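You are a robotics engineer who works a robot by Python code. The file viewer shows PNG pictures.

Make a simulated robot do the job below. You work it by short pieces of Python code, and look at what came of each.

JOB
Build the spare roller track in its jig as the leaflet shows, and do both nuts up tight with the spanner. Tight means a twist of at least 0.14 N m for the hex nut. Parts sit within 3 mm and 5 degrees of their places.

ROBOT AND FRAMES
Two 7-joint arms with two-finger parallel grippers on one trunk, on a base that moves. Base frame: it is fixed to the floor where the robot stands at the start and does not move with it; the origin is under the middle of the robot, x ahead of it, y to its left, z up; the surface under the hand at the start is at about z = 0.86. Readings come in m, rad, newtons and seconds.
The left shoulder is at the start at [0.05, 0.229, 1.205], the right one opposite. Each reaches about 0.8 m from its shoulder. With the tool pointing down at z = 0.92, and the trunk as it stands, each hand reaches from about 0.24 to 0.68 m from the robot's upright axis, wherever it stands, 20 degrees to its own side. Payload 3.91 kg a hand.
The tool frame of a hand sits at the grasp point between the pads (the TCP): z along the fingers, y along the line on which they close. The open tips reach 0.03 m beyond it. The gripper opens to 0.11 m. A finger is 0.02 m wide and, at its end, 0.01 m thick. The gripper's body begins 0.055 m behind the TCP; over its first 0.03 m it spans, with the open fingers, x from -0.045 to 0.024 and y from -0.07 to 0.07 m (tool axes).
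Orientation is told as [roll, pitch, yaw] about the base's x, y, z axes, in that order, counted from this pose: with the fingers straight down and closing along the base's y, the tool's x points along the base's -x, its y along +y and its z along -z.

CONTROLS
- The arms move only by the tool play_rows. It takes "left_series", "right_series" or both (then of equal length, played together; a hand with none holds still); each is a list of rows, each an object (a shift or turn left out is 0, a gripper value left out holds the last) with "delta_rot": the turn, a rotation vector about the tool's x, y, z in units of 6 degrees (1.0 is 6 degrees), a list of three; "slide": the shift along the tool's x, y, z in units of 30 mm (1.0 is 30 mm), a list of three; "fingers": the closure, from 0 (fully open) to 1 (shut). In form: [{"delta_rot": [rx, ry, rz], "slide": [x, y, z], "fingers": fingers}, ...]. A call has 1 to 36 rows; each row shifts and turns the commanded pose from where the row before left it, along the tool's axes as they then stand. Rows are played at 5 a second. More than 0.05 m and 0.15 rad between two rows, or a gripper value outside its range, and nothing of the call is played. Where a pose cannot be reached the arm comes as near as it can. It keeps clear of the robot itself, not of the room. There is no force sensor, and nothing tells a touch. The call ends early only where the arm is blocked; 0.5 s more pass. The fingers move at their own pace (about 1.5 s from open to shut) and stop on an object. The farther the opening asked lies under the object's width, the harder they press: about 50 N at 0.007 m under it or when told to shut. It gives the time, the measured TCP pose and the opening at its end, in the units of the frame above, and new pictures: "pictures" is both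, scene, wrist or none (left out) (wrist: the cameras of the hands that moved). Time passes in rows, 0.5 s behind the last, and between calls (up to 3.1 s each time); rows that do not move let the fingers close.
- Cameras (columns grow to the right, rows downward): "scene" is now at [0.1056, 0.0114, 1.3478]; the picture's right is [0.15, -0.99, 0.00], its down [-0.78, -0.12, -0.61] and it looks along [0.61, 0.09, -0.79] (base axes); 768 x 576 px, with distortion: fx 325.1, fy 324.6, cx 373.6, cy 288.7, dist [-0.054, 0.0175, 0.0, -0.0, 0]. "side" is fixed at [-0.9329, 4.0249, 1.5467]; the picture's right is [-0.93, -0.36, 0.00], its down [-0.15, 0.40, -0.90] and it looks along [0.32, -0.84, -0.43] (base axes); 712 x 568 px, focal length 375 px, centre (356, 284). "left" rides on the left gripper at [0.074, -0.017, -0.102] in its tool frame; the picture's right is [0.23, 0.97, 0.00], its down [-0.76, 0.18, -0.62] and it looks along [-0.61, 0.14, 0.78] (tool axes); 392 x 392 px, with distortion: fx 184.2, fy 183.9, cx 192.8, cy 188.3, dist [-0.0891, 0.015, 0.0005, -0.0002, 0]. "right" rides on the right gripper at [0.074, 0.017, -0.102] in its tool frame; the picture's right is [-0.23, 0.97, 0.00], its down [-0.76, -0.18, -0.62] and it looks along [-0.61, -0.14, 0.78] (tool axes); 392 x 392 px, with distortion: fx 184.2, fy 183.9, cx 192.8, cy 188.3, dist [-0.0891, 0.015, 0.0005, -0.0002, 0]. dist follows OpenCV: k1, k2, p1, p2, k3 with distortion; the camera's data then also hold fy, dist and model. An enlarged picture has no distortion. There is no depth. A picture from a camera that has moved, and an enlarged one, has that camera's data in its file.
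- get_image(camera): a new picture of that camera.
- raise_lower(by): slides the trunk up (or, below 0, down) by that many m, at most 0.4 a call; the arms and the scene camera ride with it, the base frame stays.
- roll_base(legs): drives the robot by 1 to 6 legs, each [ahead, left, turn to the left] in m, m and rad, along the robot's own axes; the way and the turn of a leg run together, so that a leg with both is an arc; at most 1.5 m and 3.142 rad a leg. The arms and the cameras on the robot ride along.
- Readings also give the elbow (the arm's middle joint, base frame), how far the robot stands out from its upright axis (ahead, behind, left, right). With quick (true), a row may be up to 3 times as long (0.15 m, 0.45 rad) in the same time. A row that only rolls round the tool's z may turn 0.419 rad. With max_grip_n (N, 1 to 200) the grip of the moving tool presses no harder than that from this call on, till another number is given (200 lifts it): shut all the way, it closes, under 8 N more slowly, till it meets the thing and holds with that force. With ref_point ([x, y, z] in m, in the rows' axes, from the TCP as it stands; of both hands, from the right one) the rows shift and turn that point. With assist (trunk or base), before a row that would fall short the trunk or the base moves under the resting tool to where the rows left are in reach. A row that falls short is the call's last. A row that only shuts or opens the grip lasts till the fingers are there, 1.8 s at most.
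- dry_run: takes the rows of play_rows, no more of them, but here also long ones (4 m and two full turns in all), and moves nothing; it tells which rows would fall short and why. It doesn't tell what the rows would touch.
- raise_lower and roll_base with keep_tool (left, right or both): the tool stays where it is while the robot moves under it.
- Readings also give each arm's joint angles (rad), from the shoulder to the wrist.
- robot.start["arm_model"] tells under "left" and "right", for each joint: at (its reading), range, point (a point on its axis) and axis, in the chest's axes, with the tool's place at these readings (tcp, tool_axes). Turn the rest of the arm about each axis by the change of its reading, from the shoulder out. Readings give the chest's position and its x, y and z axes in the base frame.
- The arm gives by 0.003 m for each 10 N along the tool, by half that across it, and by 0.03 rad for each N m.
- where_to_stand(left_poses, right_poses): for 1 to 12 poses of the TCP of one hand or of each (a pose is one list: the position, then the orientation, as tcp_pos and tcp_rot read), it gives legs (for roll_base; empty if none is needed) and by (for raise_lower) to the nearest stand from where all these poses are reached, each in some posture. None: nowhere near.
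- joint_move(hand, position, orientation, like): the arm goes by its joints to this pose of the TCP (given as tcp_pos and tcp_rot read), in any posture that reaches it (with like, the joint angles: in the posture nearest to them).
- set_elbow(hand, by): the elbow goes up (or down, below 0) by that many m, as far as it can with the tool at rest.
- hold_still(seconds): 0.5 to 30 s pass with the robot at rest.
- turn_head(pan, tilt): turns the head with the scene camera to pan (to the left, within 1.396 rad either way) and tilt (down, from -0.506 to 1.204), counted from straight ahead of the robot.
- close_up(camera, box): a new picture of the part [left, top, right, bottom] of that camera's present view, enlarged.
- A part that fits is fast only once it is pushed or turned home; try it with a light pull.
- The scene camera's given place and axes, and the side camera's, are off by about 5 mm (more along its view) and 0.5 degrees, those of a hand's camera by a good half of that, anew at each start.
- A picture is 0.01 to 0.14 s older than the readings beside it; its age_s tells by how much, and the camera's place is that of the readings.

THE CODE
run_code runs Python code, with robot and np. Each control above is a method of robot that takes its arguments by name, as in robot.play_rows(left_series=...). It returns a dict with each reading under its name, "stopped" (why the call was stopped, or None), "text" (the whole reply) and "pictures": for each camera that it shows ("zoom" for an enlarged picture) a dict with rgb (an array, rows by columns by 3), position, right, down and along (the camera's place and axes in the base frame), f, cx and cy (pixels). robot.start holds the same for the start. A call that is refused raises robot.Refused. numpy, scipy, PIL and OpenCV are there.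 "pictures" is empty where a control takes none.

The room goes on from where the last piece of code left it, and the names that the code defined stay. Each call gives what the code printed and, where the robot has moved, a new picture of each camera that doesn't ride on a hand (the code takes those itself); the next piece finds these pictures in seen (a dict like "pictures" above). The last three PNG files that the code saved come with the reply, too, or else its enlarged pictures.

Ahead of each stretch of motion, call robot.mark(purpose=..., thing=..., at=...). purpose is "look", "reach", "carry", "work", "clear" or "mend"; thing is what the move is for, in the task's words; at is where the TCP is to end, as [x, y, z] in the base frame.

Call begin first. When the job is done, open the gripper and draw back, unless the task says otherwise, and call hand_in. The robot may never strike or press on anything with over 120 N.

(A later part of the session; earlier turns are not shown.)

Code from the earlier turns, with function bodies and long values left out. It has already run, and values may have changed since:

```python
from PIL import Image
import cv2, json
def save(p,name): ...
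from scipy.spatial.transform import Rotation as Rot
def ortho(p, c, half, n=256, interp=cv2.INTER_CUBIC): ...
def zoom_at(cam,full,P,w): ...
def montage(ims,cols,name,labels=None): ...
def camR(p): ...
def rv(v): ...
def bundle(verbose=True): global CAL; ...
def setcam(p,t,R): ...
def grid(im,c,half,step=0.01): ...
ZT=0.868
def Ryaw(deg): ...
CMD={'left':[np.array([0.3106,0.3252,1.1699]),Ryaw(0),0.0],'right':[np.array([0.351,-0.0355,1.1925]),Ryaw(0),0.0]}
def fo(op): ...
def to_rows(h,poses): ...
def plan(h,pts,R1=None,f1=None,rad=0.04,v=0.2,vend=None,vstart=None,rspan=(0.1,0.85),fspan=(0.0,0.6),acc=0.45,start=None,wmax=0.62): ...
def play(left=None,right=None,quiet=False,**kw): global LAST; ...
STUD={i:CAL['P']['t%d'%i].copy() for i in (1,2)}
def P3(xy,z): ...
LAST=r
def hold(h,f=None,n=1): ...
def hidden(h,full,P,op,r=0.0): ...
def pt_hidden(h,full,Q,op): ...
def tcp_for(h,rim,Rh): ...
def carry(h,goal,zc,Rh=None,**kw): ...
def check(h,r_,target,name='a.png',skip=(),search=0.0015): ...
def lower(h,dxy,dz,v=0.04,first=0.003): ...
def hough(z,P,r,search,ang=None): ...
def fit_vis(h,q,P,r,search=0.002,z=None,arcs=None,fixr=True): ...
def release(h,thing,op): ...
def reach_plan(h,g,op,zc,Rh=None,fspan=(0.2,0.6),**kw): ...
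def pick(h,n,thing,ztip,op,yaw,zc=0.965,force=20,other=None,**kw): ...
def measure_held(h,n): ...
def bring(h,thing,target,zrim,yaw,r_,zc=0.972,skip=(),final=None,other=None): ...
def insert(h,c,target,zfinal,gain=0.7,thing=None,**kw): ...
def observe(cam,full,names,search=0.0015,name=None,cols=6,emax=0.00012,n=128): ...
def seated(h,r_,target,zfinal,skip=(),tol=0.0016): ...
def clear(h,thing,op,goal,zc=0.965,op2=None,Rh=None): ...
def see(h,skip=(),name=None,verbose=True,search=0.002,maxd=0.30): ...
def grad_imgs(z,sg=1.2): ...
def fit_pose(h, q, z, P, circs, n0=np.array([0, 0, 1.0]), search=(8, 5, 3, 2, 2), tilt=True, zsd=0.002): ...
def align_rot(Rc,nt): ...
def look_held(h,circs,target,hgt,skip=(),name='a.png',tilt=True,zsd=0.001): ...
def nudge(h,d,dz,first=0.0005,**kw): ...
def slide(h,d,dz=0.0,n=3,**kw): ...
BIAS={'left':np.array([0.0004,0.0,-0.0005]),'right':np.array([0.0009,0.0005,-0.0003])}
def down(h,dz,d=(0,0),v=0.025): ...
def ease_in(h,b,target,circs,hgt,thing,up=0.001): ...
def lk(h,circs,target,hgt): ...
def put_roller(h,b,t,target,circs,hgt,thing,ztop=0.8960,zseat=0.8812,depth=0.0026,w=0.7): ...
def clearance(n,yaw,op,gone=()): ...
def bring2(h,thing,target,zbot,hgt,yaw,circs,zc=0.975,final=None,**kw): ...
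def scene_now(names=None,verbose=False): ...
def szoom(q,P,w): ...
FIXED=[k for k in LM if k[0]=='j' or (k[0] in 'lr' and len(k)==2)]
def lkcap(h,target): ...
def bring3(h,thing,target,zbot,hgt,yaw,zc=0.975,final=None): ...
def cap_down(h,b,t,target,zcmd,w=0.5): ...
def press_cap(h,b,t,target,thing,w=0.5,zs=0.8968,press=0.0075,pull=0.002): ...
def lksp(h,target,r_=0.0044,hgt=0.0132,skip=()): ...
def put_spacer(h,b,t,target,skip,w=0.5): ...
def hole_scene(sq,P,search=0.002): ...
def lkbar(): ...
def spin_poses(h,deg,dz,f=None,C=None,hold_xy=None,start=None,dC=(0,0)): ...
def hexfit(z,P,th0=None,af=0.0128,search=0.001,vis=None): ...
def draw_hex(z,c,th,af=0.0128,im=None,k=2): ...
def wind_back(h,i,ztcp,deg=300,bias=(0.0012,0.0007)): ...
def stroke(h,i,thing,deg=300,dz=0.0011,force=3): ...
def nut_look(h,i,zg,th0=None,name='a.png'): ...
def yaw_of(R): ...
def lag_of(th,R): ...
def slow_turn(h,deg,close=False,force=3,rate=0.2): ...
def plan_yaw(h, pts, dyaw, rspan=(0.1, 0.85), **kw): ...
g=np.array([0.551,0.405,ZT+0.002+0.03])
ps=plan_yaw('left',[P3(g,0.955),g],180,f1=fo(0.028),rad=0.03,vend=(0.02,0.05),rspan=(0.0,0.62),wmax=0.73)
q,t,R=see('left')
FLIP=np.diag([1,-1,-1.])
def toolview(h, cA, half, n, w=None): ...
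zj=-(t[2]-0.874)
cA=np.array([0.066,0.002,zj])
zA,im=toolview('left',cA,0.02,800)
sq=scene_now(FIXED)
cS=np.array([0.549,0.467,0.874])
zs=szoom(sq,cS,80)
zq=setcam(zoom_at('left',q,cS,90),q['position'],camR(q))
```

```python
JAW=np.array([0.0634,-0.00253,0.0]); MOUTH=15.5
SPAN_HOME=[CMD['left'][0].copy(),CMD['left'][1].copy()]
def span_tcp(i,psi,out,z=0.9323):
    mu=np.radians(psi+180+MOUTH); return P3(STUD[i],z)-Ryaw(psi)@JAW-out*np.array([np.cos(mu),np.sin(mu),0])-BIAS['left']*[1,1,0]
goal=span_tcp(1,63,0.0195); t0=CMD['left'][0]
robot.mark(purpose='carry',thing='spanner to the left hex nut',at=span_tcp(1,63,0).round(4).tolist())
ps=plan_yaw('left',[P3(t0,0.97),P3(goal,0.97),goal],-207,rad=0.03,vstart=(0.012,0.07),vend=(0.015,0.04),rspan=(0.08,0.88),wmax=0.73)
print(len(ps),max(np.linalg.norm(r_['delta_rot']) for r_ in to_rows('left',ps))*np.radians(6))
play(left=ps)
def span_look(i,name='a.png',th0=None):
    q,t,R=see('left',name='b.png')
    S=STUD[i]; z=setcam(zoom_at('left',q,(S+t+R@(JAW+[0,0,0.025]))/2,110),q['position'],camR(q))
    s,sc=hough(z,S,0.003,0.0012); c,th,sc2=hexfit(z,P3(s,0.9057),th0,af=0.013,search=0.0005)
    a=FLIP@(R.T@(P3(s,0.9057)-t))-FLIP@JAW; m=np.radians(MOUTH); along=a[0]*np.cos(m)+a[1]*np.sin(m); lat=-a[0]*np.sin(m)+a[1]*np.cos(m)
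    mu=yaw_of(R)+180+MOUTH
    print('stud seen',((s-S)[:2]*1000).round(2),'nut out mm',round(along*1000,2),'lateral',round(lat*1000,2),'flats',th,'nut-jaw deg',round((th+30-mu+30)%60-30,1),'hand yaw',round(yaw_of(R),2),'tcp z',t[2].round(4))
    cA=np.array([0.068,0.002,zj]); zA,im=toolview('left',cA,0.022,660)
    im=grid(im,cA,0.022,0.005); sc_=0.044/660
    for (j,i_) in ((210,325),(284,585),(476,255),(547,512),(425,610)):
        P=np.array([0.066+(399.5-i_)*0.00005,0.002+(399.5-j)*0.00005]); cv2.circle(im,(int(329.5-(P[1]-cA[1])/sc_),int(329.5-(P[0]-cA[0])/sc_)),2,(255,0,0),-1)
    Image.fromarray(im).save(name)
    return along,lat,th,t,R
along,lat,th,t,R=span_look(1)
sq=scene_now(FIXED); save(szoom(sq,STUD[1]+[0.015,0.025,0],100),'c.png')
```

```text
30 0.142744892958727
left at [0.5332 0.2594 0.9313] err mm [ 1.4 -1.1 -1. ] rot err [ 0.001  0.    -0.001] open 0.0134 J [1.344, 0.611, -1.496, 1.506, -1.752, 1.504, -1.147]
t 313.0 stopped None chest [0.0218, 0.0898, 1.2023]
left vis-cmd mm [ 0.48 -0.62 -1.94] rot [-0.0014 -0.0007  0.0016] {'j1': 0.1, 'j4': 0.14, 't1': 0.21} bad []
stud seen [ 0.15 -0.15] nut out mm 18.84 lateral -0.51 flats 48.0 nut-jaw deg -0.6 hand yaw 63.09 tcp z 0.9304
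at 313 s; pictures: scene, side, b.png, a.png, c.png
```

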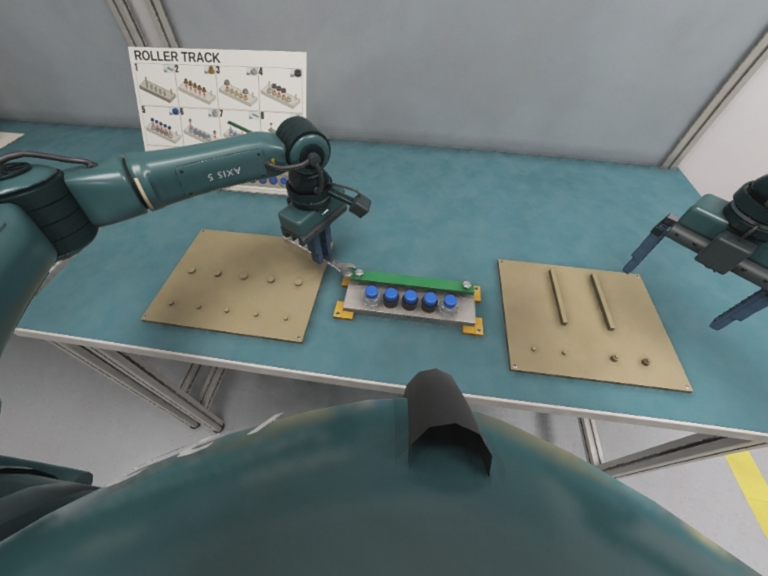

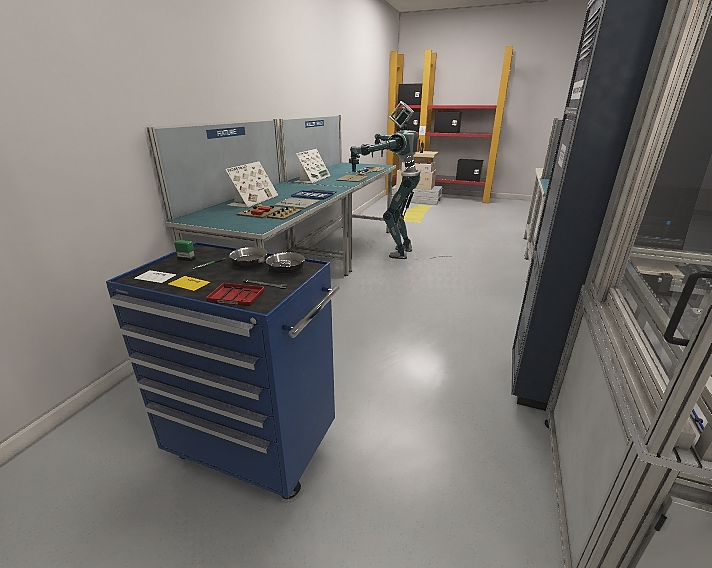

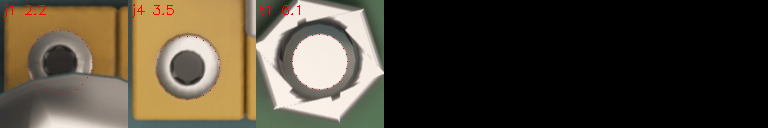

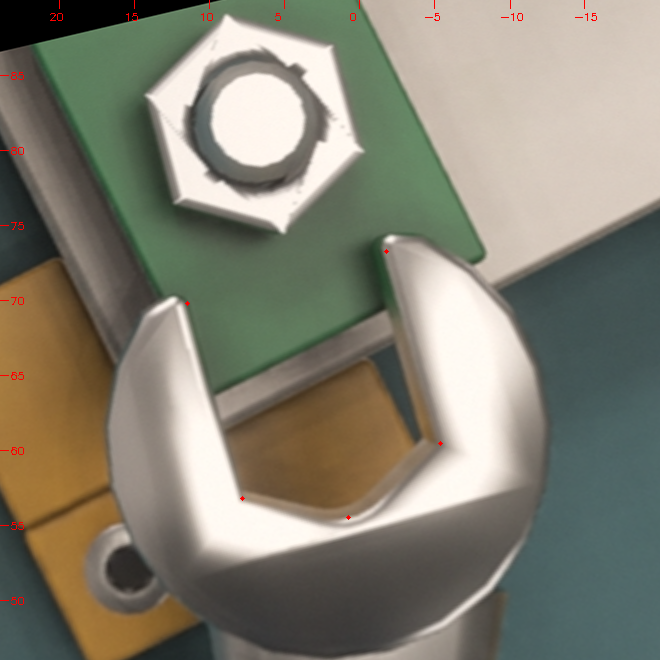

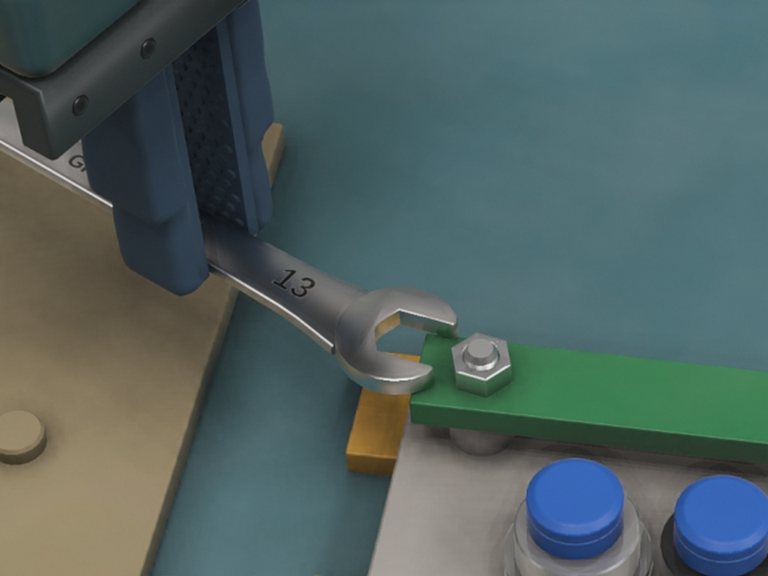

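```python
def jaw_height(t,R):
    sq=scene_now(FIXED); Pj=t+R@(JAW+[0,0,-zj]); z=szoom(sq,Pj,70)
    pts=[np.array([0.066+(399.5-i_)*0.00005,0.002+(399.5-j)*0.00005,zj]) for j,i_ in ((210,325),(284,585),(476,255),(547,512),(425,610),(108,500),(697,500),(402,795))]
    W=[t+R@(FLIP@p) for p in pts]; ims=[]
    for zz in (0.9045,0.9060,0.9075):
        c=P3(Pj,zz); im=ortho(z,c,0.018,360)
        for p in W: cv2.circle(im,(int(round(179.5-(p[1]-c[1])/0.0001)),int(round(179.5-(p[0]-c[0])/0.0001))),2,(255,0,0),-1)
        ims.append(im)
    montage(ims,3,'a.png',[0.9045,0.906,0.9075]); print('jaw top by hand pose',Pj[2])
jaw_height(t,R)
```

```text
jaw top by hand pose 0.9051122501240525
at 313 s; pictures: a.png
```

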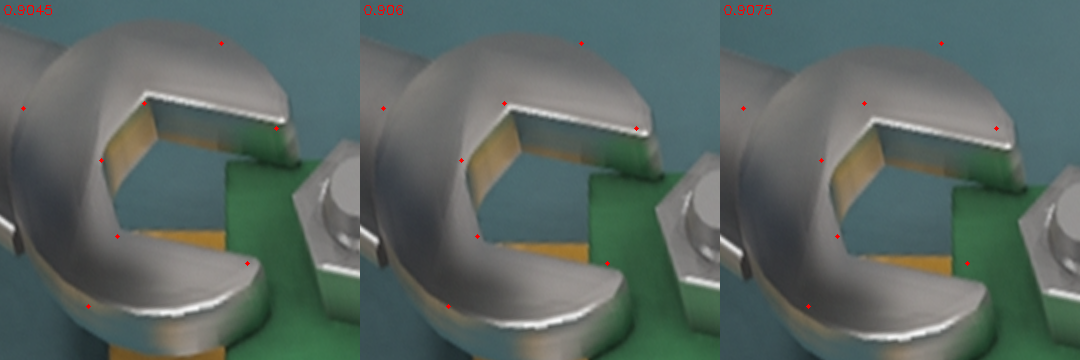

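```python
def span_move(along,lat,dz=0.0,v=0.015,early=True):
    t0,R0_,f=CMD['left']; mu=np.radians(yaw_of(R0_)+180+MOUTH); u=np.array([np.cos(mu),np.sin(mu),0]); w=np.array([-u[1],u[0],0])
    end=t0+u*along+w*lat+[0,0,dz]
    pts=[t0+u*np.sign(along)*min(0.0012,abs(along)/3)+w*lat+[0,0,dz],end] if early else [end]
    return play(left=plan('left',pts,rad=0.0004,v=v,acc=0.2))
span_move(0.005,lat*0.9,0.0005,early=False)
along,lat,th,t,R=span_look(1)
```

```text
left at [0.5303 0.2551 0.9316] err mm [-0.1 -0.6 -1.2] rot err [ 0.002 -0.001  0.001] open 0.0134 J [1.344, 0.602, -1.496, 1.511, -1.754, 1.506, -1.133]
t 313.8 stopped None chest [0.0217, 0.0898, 1.2023]
left vis-cmd mm [ 0.31 -0.92 -1.89] rot [-0.0007 -0.0013  0.0014] {'j1': 0.11, 'j4': 0.17, 't1': 0.23} bad []
stud seen [ 0.1 -0.2] nut out mm 13.59 lateral 0.03 flats 48.0 nut-jaw deg -0.6 hand yaw 63.08 tcp z 0.9309
at 314 s; pictures: scene, side, b.png, a.png
```

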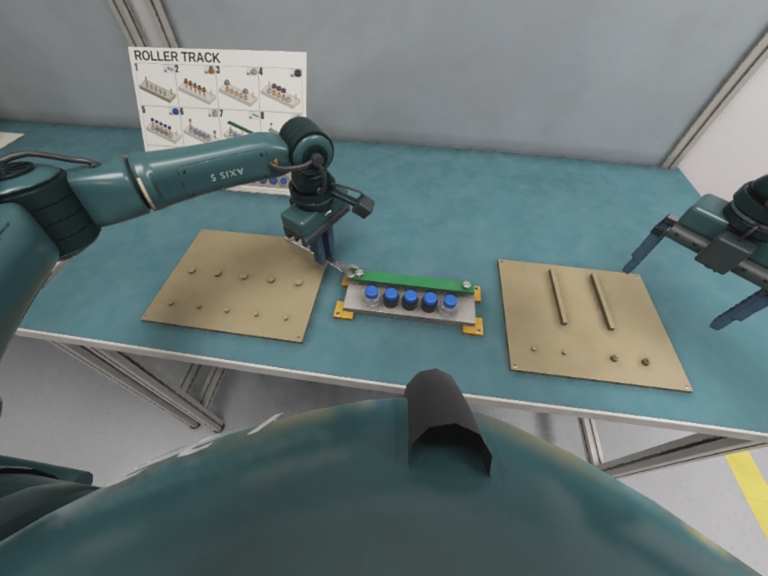

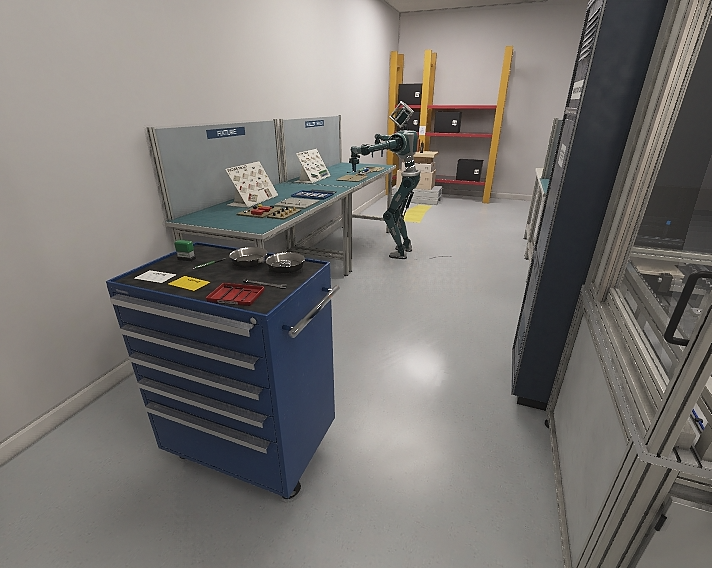

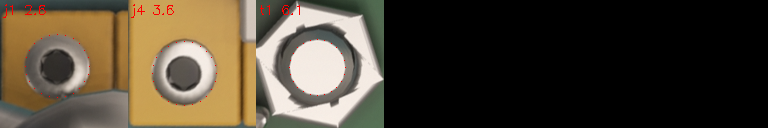

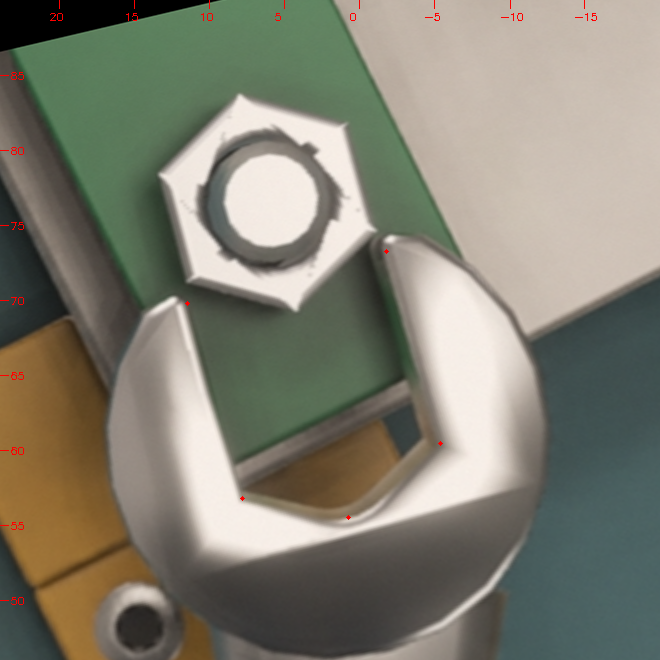

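```python
span_move(0.004,0.0,early=False,v=0.012)
along,lat,th,t,R=span_look(1)
if along<0.0108:
    span_move(along-0.0002,lat*0.5,early=False,v=0.02)
    along,lat,th,t,R=span_look(1)
```

```text
left at [0.5285 0.2507 0.9309] err mm [-1.1 -1.  -1.9] rot err [ 0.003 -0.     0.001] open 0.0134 J [1.344, 0.597, -1.496, 1.517, -1.756, 1.508, -1.121]
t 314.6 stopped None chest [0.0219, 0.0897, 1.2023]
left vis-cmd mm [-0.11 -1.05 -1.87] rot [-0.0006 -0.0005  0.0025] {'j1': 0.14, 'j4': 0.11, 't1': 0.2} bad []
stud seen [ 0.15 -0.2 ] nut out mm 9.35 lateral 0.41 flats 47.0 nut-jaw deg -1.6 hand yaw 63.14 tcp z 0.9309
left at [0.5292 0.2415 0.9309] err mm [ 1.3 -1.2 -1.9] rot err [ 0.001 -0.    -0.001] open 0.0134 J [1.344, 0.578, -1.497, 1.515, -1.758, 1.511, -1.103]
t 315.5 stopped None chest [0.0217, 0.0897, 1.2023]
left vis-cmd mm [-0.03 -0.7  -1.52] rot [-0.001  -0.0006  0.0003] {'j1': 0.09, 'j4': 0.16, 't1': 0.3} bad []
stud seen [ 0.15 -0.3 ] nut out mm 0.68 lateral 0.37 flats 48.0 nut-jaw deg -0.5 hand yaw 63.02 tcp z 0.9313
at 316 s; pictures: scene, side, b.png, a.png
```

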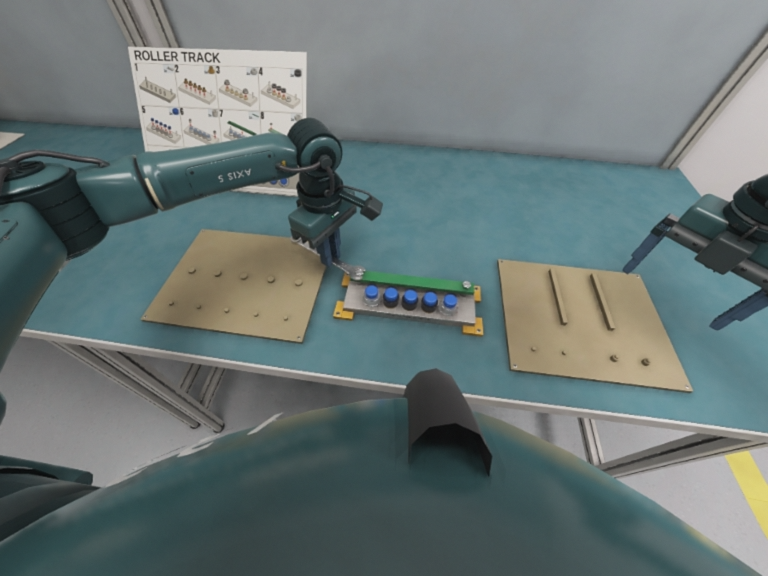

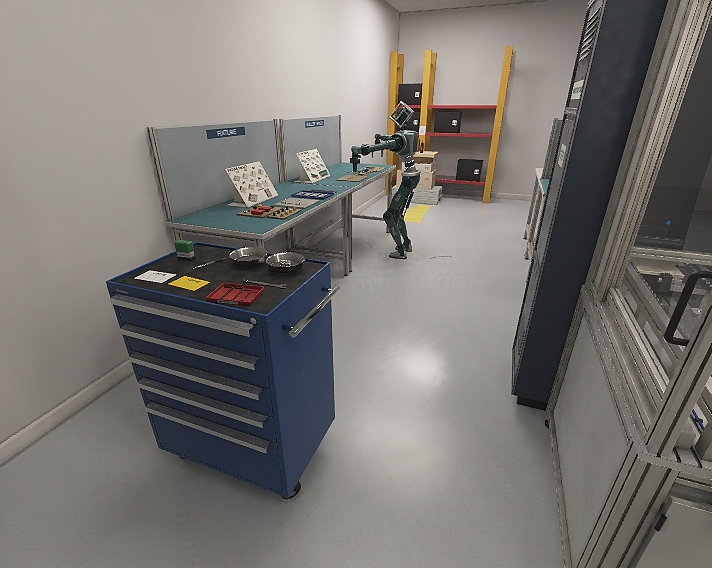

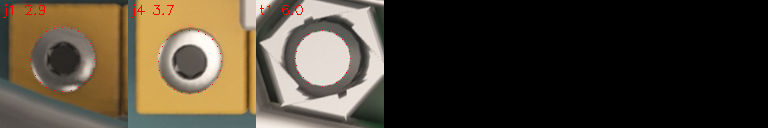

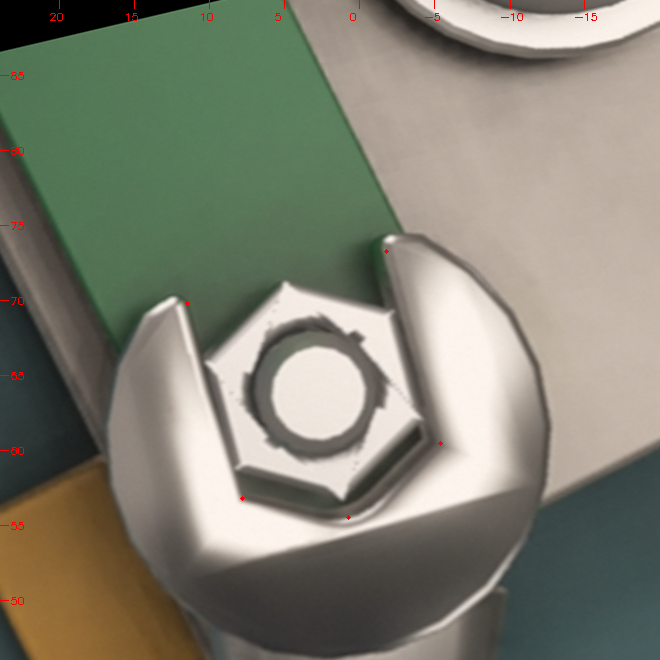

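```python
def swing(C,deg,force=None,rate=3.0,dC=(0,0)):
    t0,R0_,f=CMD['left']; n=max(2,int(np.ceil(abs(deg)/rate))); ps=[]
    for k in range(1,n+1):
        Rk=rv([0,0,-np.radians(deg)*k/n]); ps.append((C+np.r_[dC,0]*k/n+Rk@(t0-C),Rk@R0_,f))
    return play(left=ps,**({'max_grip_n':force} if force else {}))
def tangential(t,i):
    e=(t-CMD['left'][0])[:2]; r_=(t-STUD[i])[:2]; r_/=np.linalg.norm(r_); return e@np.array([-r_[1],r_[0]]),e@r_
C1=P3(STUD[1],0.9323)-np.r_[(t-CMD['left'][0])[:2],0]+np.array([0.00015,-0.0003,0])
print('start',np.array(tangential(t,1))*1000)
robot.mark(purpose='work',thing='tighten the left hex nut with the spanner',at=span_tcp(1,40,0).round(4).tolist())
swing(C1,10,force=4,rate=2.5)
along,lat,th,t,R=span_look(1); print('behind, radial mm',(np.array(tangential(t,1))*1000).round(2))
```

```text
start [-0.2588947  -0.65289231]
left at [0.5381 0.238  0.9322] err mm [ 0.4  0.7 -0.6] rot err [ 0.003  0.004 -0.002] open 0.0139 J [1.354, 0.539, -1.504, 1.454, -1.749, 1.508, -1.304]
t 316.8 stopped None chest [0.0216, 0.0899, 1.2023]
left vis-cmd mm [ 0.58 -0.03 -2.12] rot [ 0.0023  0.002  -0.0005] {'j1': 0.06, 'j4': 0.21, 't1': 0.17} bad []
stud seen [ 0.1 -0.2] nut out mm 1.52 lateral 0.11 flats 42.0 nut-jaw deg 3.5 hand yaw 52.97 tcp z 0.9307
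behind, radial mm [-0.49  0.3 ]
at 317 s; pictures: scene, side, b.png, a.png
```

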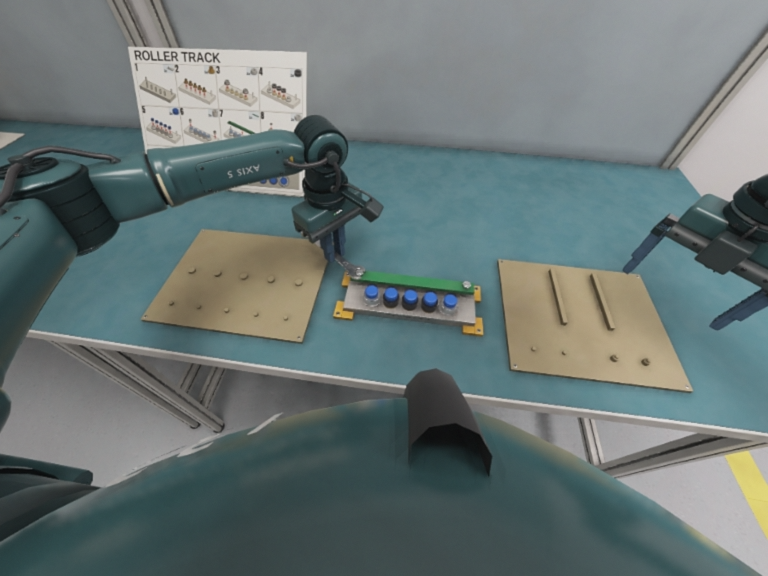

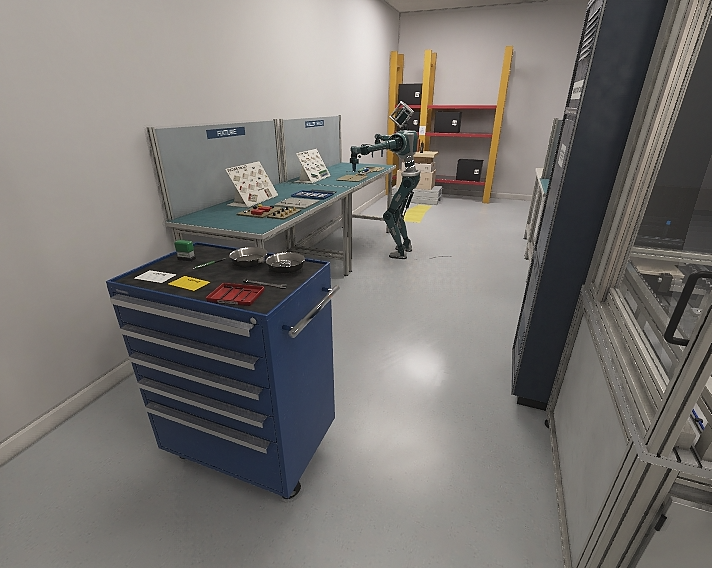

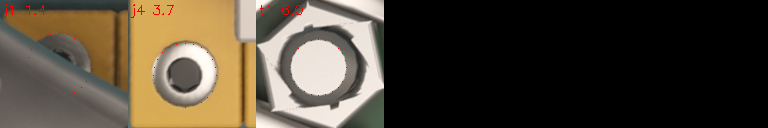

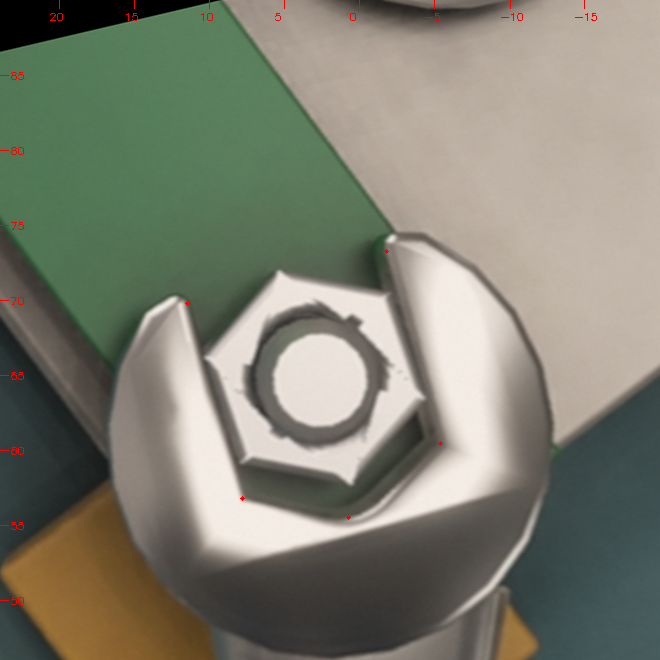

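```python
def inward(mm):
    mu=np.radians(yaw_of(CMD['left'][1])+180+MOUTH); return mm*np.array([np.cos(mu),np.sin(mu)])
d=inward(0.0008); swing(C1,8,rate=2.5,dC=d); C1[:2]+=d
along,lat,th,t,R=span_look(1); print('behind, radial mm',(np.array(tangential(t,1))*1000).round(2))
```

```text
left at [0.5453 0.2326 0.9315] err mm [ 0.9  1.6 -1.3] rot err [ 0.006 -0.003  0.005] open 0.0139 J [1.361, 0.513, -1.511, 1.421, -1.749, 1.503, -1.445]
t 318.0 stopped None chest [0.0217, 0.0899, 1.2023]
left vis-cmd mm [ 0.71  0.58 -1.66] rot [ 0.004  -0.0033  0.0036] {'j4': 0.22, 't1': 0.18} bad ['j1']
stud seen [ 0.15 -0.2 ] nut out mm 1.39 lateral -0.01 flats 34.0 nut-jaw deg 3.3 hand yaw 45.21 tcp z 0.9311
behind, radial mm [-0.13  0.91]
at 318 s; pictures: scene, side, b.png, a.png
```

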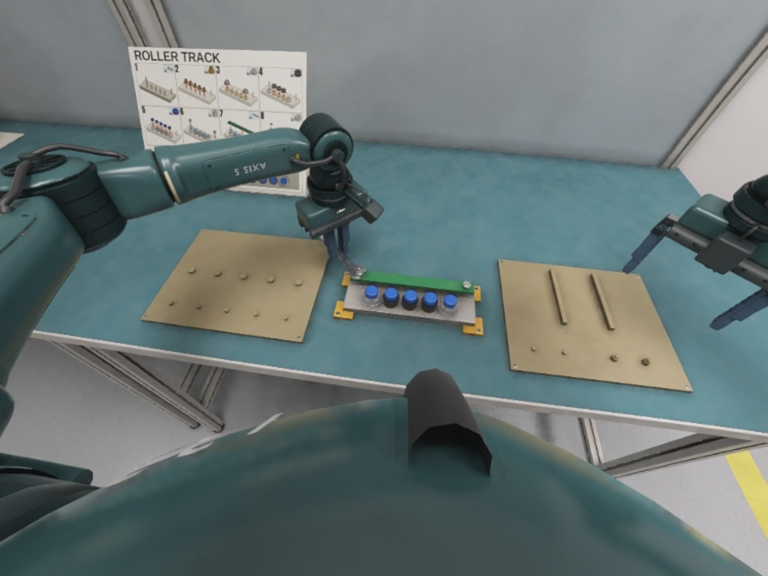

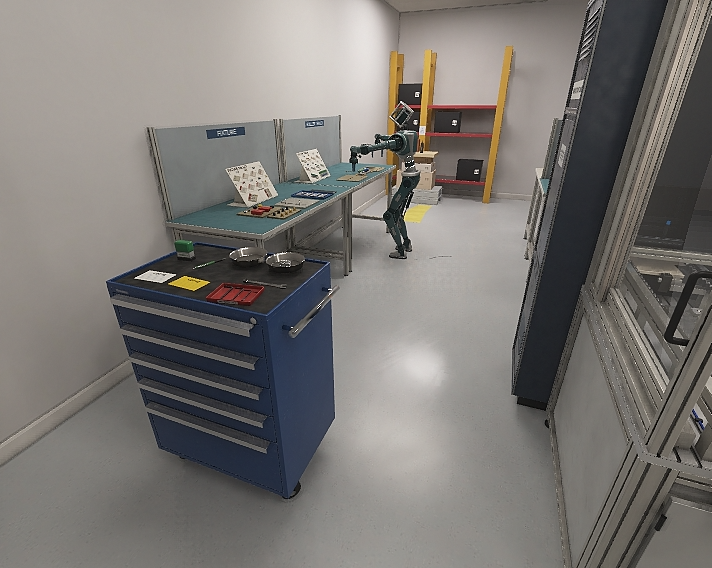

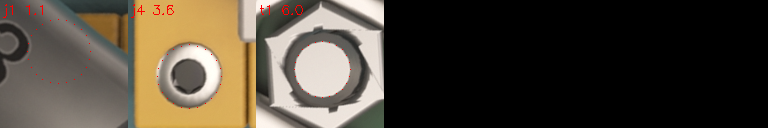

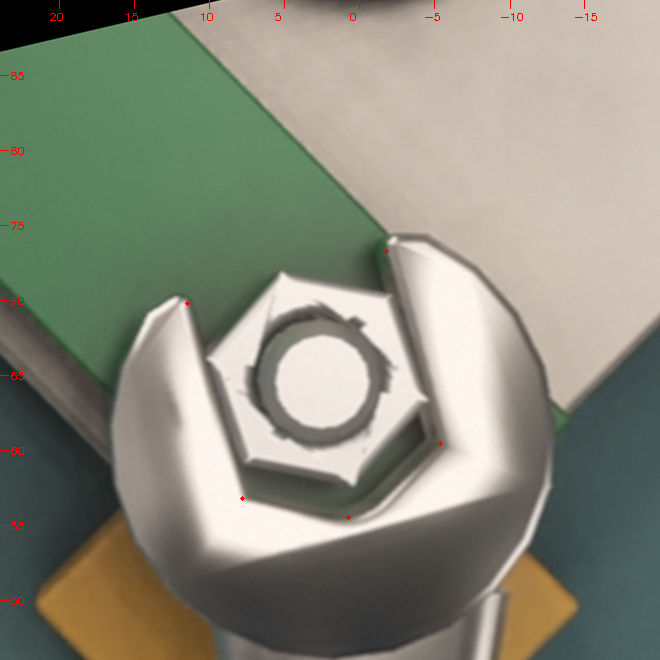

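```python
def tighten(i,C,step=7,ymin=5,th=None):
    while yaw_of(CMD['left'][1])-step>=ymin:
        swing(C,step,rate=2.4)
        along,lat,th,t,R=span_look(i); tg=np.array(tangential(t,i))*1000; print('behind, radial mm',tg.round(2))
        if LAST['left_opening']>0.0144 or tg[0]>1.3 or along>0.003: break
    return along,lat,th,t,R
along,lat,th,t,R=tighten(1,C1,ymin=20)
```

```text
left at [0.5504 0.2259 0.9306] err mm [ 0.5  0.5 -2.2] rot err [ 0.005 -0.003  0.001] open 0.0139 J [1.368, 0.487, -1.517, 1.386, -1.745, 1.501, -1.578]
t 319.0 stopped None chest [0.022, 0.0901, 1.2022]
left vis-cmd mm [ 0.24  0.46 -1.5 ] rot [ 0.0047 -0.0058  0.0015] {'j4': 0.18, 't1': 0.18} bad ['j1']
stud seen [ 0.05 -0.2 ] nut out mm 1.17 lateral 0.4 flats 26.0 nut-jaw deg 2.4 hand yaw 38.09 tcp z 0.9313
behind, radial mm [0.19 0.48]
left at [0.5541 0.2189 0.9331] err mm [-0.5 -0.3  0.3] rot err [0.003 0.001 0.002] open 0.0139 J [1.372, 0.461, -1.52, 1.353, -1.738, 1.497, -1.707]
t 320.0 stopped None chest [0.0219, 0.09, 1.2023]
left vis-cmd mm [ 0.47  0.29 -1.79] rot [ 0.0025 -0.0009  0.0007] {'j4': 0.23, 't1': 0.2} bad ['j1']
stud seen [ 0.1 -0.2] nut out mm 1.04 lateral 0.32 flats 20.0 nut-jaw deg 3.5 hand yaw 31.04 tcp z 0.931
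behind, radial mm [-0.01  0.55]
left at [0.5587 0.2129 0.9319] err mm [ 0.1  0.5 -0.9] rot err [ 0.001 -0.003  0.002] open 0.0141 J [1.377, 0.44, -1.525, 1.33, -1.737, 1.492, -1.829]
t 321.0 stopped None chest [0.022, 0.0899, 1.2022]
left vis-cmd mm [-0.03  0.32 -1.02] rot [ 0.001  -0.002   0.0001] {'j1': 0.32, 't1': 0.35} bad []
stud seen [ 0.15 -0.35] nut out mm 0.75 lateral 0.84 flats 13.0 nut-jaw deg 3.5 hand yaw 24.0 tcp z 0.9318
behind, radial mm [0.3  0.12]
at 321 s; pictures: scene, side, b.png, a.png
```

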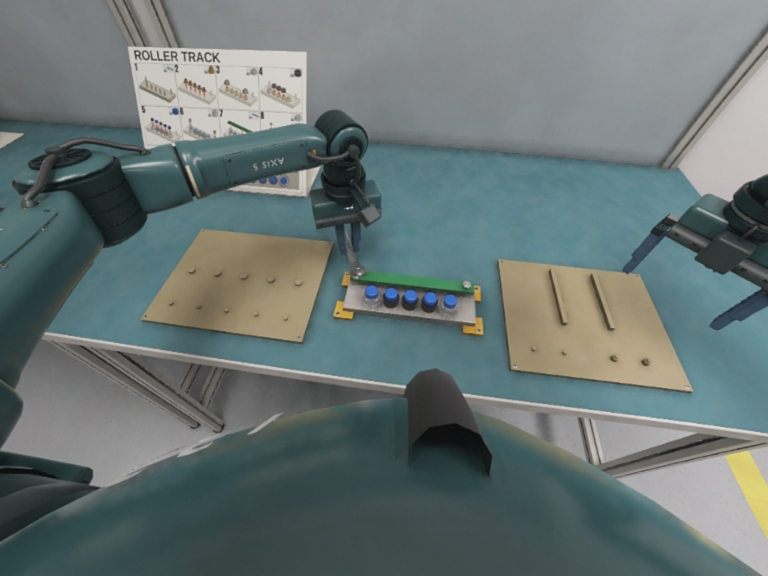

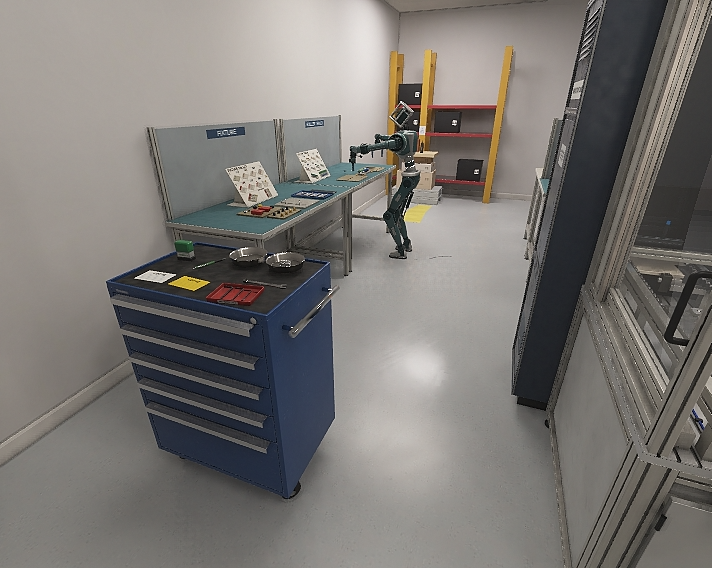

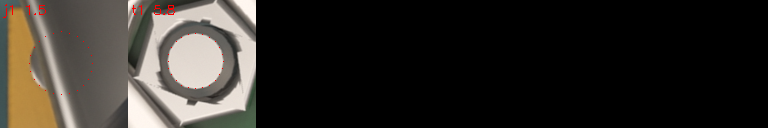

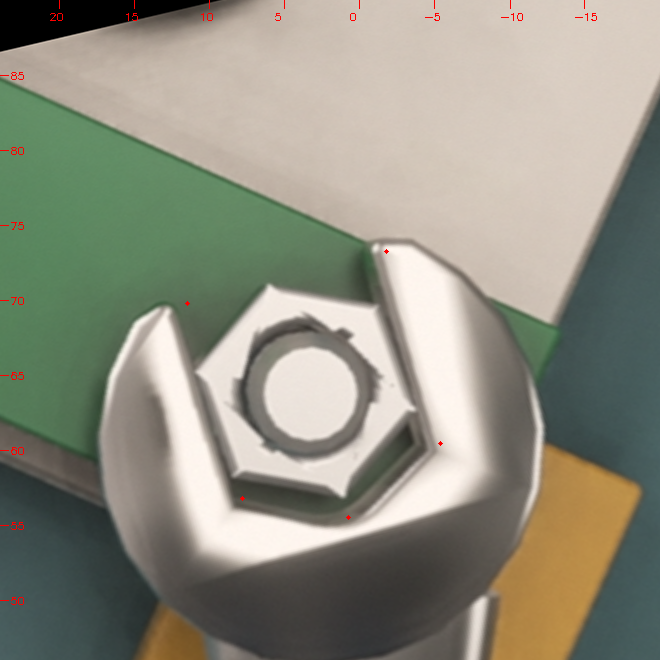

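```python
along,lat,th,t,R=tighten(1,C1,step=6,ymin=-7)
```

```text
left at [0.5617 0.2066 0.9322] err mm [ 0.4  0.3 -0.6] rot err [ 0.002 -0.003  0.004] open 0.0137 J [1.381, 0.419, -1.529, 1.307, -1.733, 1.489, -1.932]
t 321.9 stopped None chest [0.0217, 0.0899, 1.2023]
left vis-cmd mm [-0.11  0.32 -0.54] rot [-0.0002 -0.0038  0.0032] {'j1': 0.28, 't1': 0.31} bad []
stud seen [ 0.05 -0.35] nut out mm 0.69 lateral 0.58 flats 7.0 nut-jaw deg 3.3 hand yaw 18.18 tcp z 0.9323
behind, radial mm [0.34 0.01]
left at [0.5624 0.2027 0.9304] err mm [-0.9  2.8 -2.4] rot err [-0.001 -0.    -0.002] open 0.0141 J [1.384, 0.396, -1.534, 1.283, -1.726, 1.489, -2.046]
t 322.9 stopped None chest [0.0216, 0.0897, 1.2023]
left vis-cmd mm [-0.03  0.86 -2.11] rot [ 0.0003 -0.0013 -0.0021] {'j1': 0.24, 't1': 0.21} bad []
stud seen [ 0.1  -0.25] nut out mm 0.9 lateral 1.33 flats 1.0 nut-jaw deg 3.6 hand yaw 11.88 tcp z 0.9307
behind, radial mm [0.84 0.19]
left at [0.5636 0.1957 0.9324] err mm [-1.1  2.3 -0.4] rot err [ 0.001 -0.004  0.004] open 0.0141 J [1.388, 0.377, -1.539, 1.267, -1.728, 1.485, -2.138]
t 323.7 stopped None chest [0.0216, 0.0898, 1.2023]
left vis-cmd mm [-0.06  1.14 -0.58] rot [ 0.0026 -0.003   0.0053] {'j1': 0.32, 't1': 0.27} bad []
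stud seen [ 0.15 -0.25] nut out mm 0.82 lateral 1.21 flats 55.0 nut-jaw deg 3.2 hand yaw 6.3 tcp z 0.9322
behind, radial mm [1.14 0.13]
left at [0.566  0.1881 0.931 ] err mm [ 0.6  1.4 -1.8] rot err [ 0.002 -0.001  0.001] open 0.0141 J [1.391, 0.356, -1.543, 1.25, -1.723, 1.485, -2.243]
t 324.7 stopped None chest [0.0216, 0.0898, 1.2023]
left vis-cmd mm [ 0.18  0.65 -1.14] rot [ 0.0018 -0.0025 -0.0001] {'j1': 0.26, 't1': 0.29} bad []
stud seen [ 0.15 -0.25] nut out mm 0.85 lateral 1.01 flats 48.0 nut-jaw deg 2.5 hand yaw -0.01 tcp z 0.9317
behind, radial mm [0.64 0.22]
left at [0.5658 0.1809 0.9313] err mm [ 0.5  0.9 -1.5] rot err [0.004 0.002 0.002] open 0.0141 J [1.395, 0.335, -1.548, 1.232, -1.717, 1.485, -2.344]
t 325.7 stopped None chest [0.0218, 0.0899, 1.2022]
left vis-cmd mm [ 0.37  0.53 -0.68] rot [0.0028 0.0025 0.0003] {'j1': 0.3, 't1': 0.34} bad []
stud seen [ 0.1  -0.35] nut out mm 0.89 lateral 0.99 flats 43.0 nut-jaw deg 3.5 hand yaw -5.98 tcp z 0.9321
behind, radial mm [0.55 0.34]
at 326 s; pictures: scene, side, b.png, a.png
```

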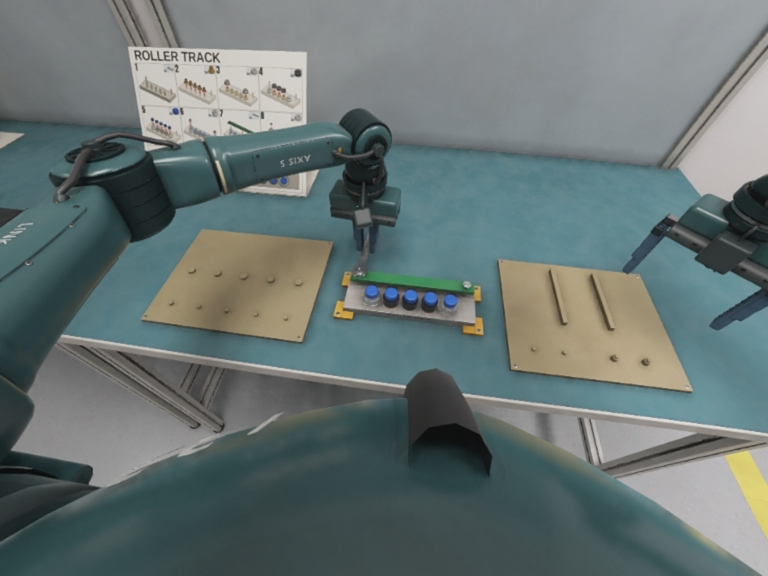

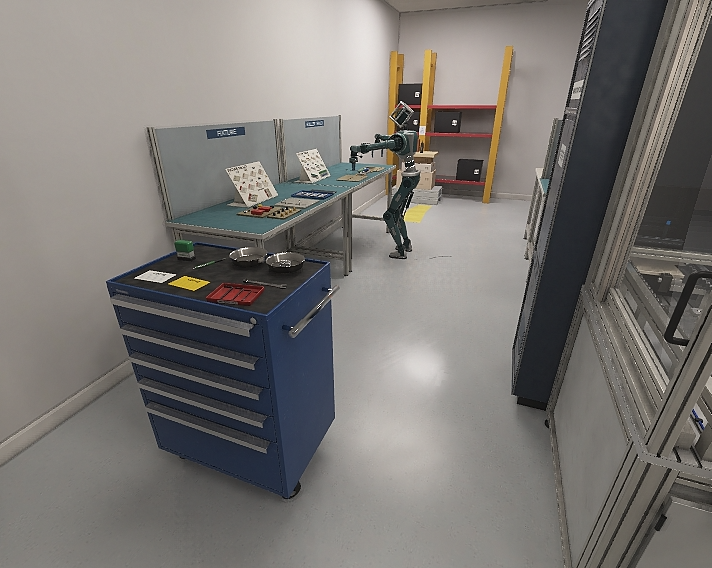

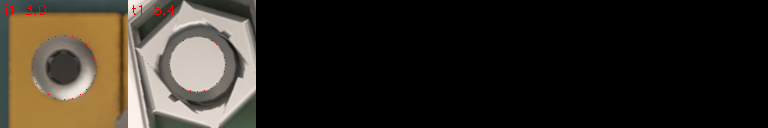

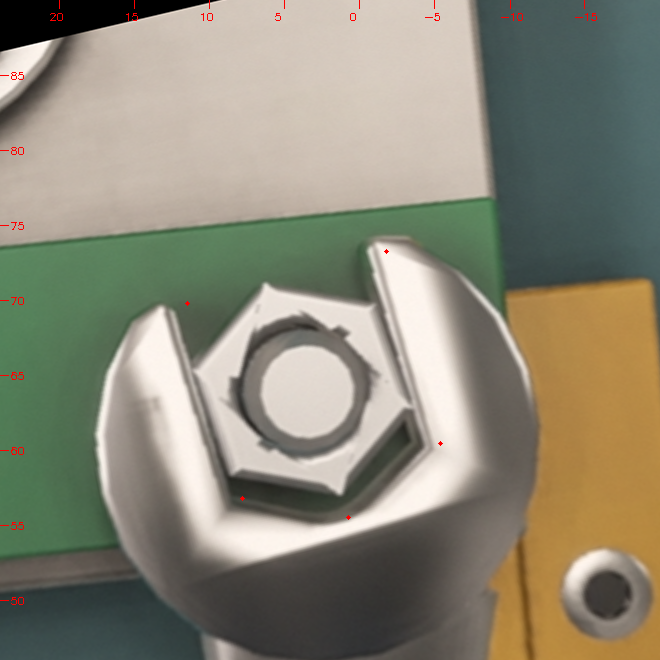

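```python
robot.mark(purpose='work',thing='tighten the left hex nut with the spanner',at=span_tcp(1,-15,0).round(4).tolist())
swing(C1,4,force=2,rate=1.4)
along,lat,th,t,R=span_look(1); print('behind, radial mm',(np.array(tangential(t,1))*1000).round(2))
```

```text
left at [0.5653 0.1767 0.9317] err mm [ 0.4  1.2 -1.1] rot err [0.003 0.004 0.005] open 0.0142 J [1.396, 0.325, -1.55, 1.225, -1.714, 1.485, -2.407]
t 326.5 stopped None chest [0.0215, 0.0898, 1.2023]
left vis-cmd mm [ 0.58  1.02 -0.6 ] rot [0.0015 0.0042 0.004 ] {'j1': 0.26, 't1': 0.28} bad []
stud seen [ 0.1  -0.25] nut out mm 1.0 lateral 1.11 flats 39.0 nut-jaw deg 3.3 hand yaw -9.77 tcp z 0.9322
behind, radial mm [1.08 0.46]
at 326 s; pictures: scene, side, b.png, a.png
```

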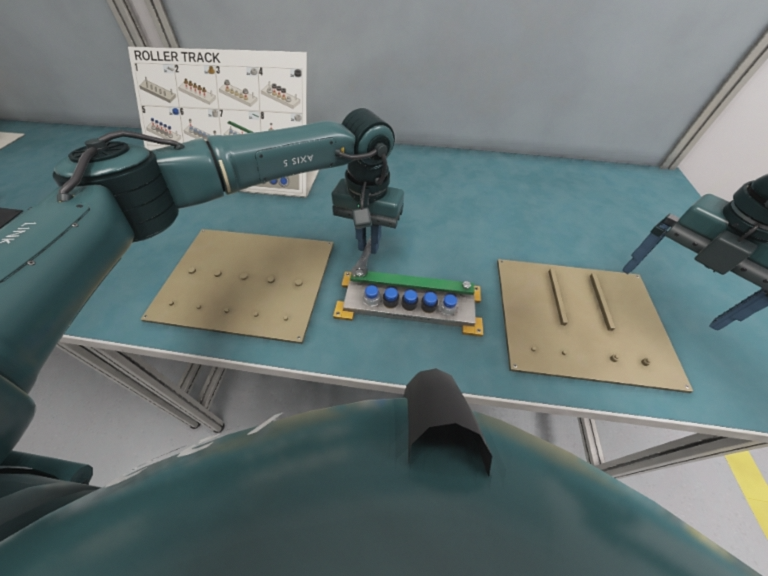

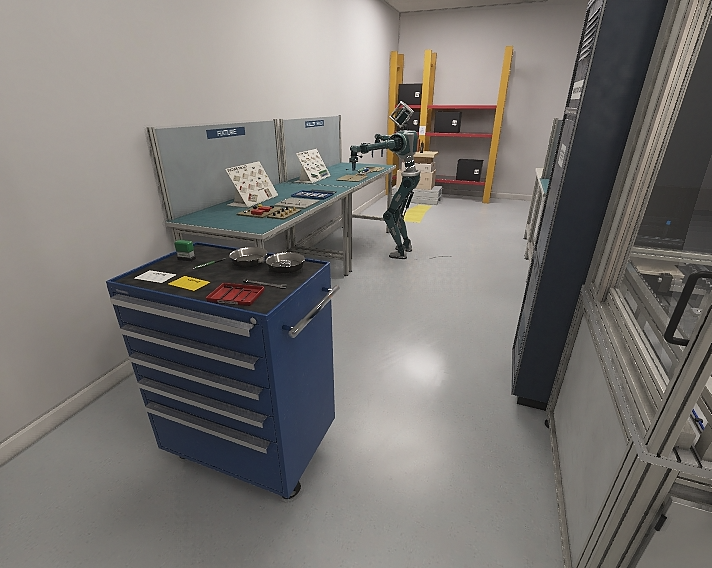

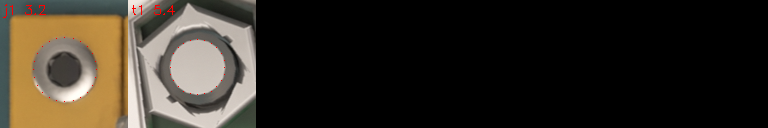

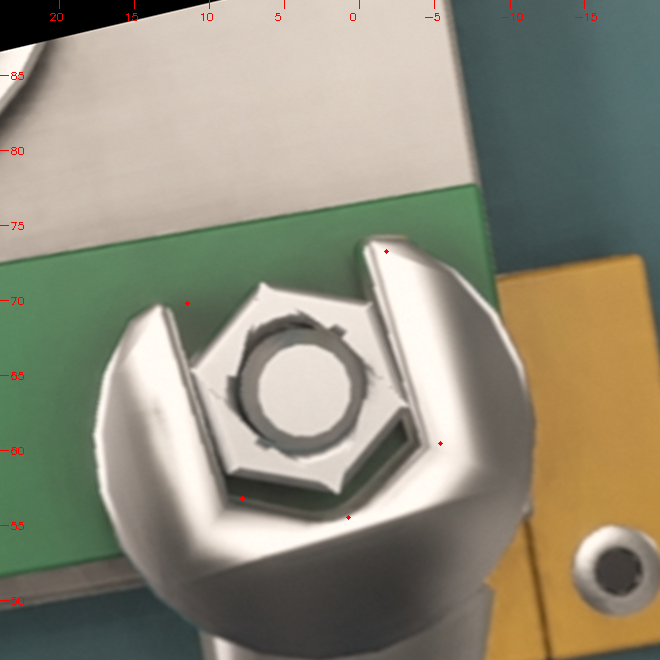

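```python
def tighten(i,C,step=7,ymin=5,opmax=0.0148):
    while yaw_of(CMD['left'][1])-step>=ymin-0.01:
        swing(C,step,rate=2.4)
        along,lat,th,t,R=span_look(i); tg=np.array(tangential(t,i))*1000; print('behind, radial mm',tg.round(2))
        if LAST['left_opening']>opmax or tg[0]>2.2 or along>0.003: break
    return along,lat,th,t,R
along,lat,th,t,R=tighten(1,C1,step=7,ymin=-31)
```

```text
left at [0.5645 0.169  0.9317] err mm [ 1.   1.1 -1.1] rot err [ 0.006 -0.002  0.006] open 0.0142 J [1.4, 0.307, -1.557, 1.223, -1.716, 1.484, -2.51]
t 327.3 stopped None chest [0.0217, 0.09, 1.2023]
left vis-cmd mm [ 0.61  0.68 -0.38] rot [ 0.0062 -0.0023  0.0036] {'j1': 0.25, 't1': 0.32} bad []
stud seen [ 0.1  -0.35] nut out mm 1.09 lateral 1.06 flats 32.0 nut-jaw deg 3.3 hand yaw -16.79 tcp z 0.9324
behind, radial mm [0.81 0.43]
left at [0.5634 0.1619 0.9303] err mm [ 2.3  1.5 -2.5] rot err [ 0.003 -0.005  0.007] open 0.0142 J [1.401, 0.295, -1.562, 1.227, -1.716, 1.478, -2.615]
t 328.2 stopped None chest [0.0216, 0.0899, 1.2023]
left vis-cmd mm [ 1.02  1.32 -1.82] rot [ 0.0044 -0.0055  0.0068] {'j1': 0.33, 't1': 0.31, 'c2': 0.21, 'c3': 0.19} bad []
stud seen [ 0.15 -0.2 ] nut out mm 1.31 lateral 1.39 flats 26.0 nut-jaw deg 4.1 hand yaw -23.61 tcp z 0.931
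behind, radial mm [1.59 0.51]
left at [0.5593 0.1539 0.9321] err mm [ 1.5  0.6 -0.7] rot err [ 0.005 -0.003  0.005] open 0.0141 J [1.403, 0.281, -1.569, 1.23, -1.714, 1.478, -2.721]
t 329.3 stopped None chest [0.0218, 0.0901, 1.2023]
left vis-cmd mm [ 1.08  1.26 -1.45] rot [ 0.0041 -0.0082  0.0067] {'j1': 0.42, 'j2': 0.15, 't1': 0.16, 'c1': 0.4, 'c2': 0.06, 'c3': 0.22} bad []
stud seen [ 0.1 -0.1] nut out mm 1.36 lateral 1.36 flats 19.0 nut-jaw deg 4.1 hand yaw -30.62 tcp z 0.9313
behind, radial mm [1.61 0.39]
at 329 s; pictures: scene, side, b.png, a.png
```

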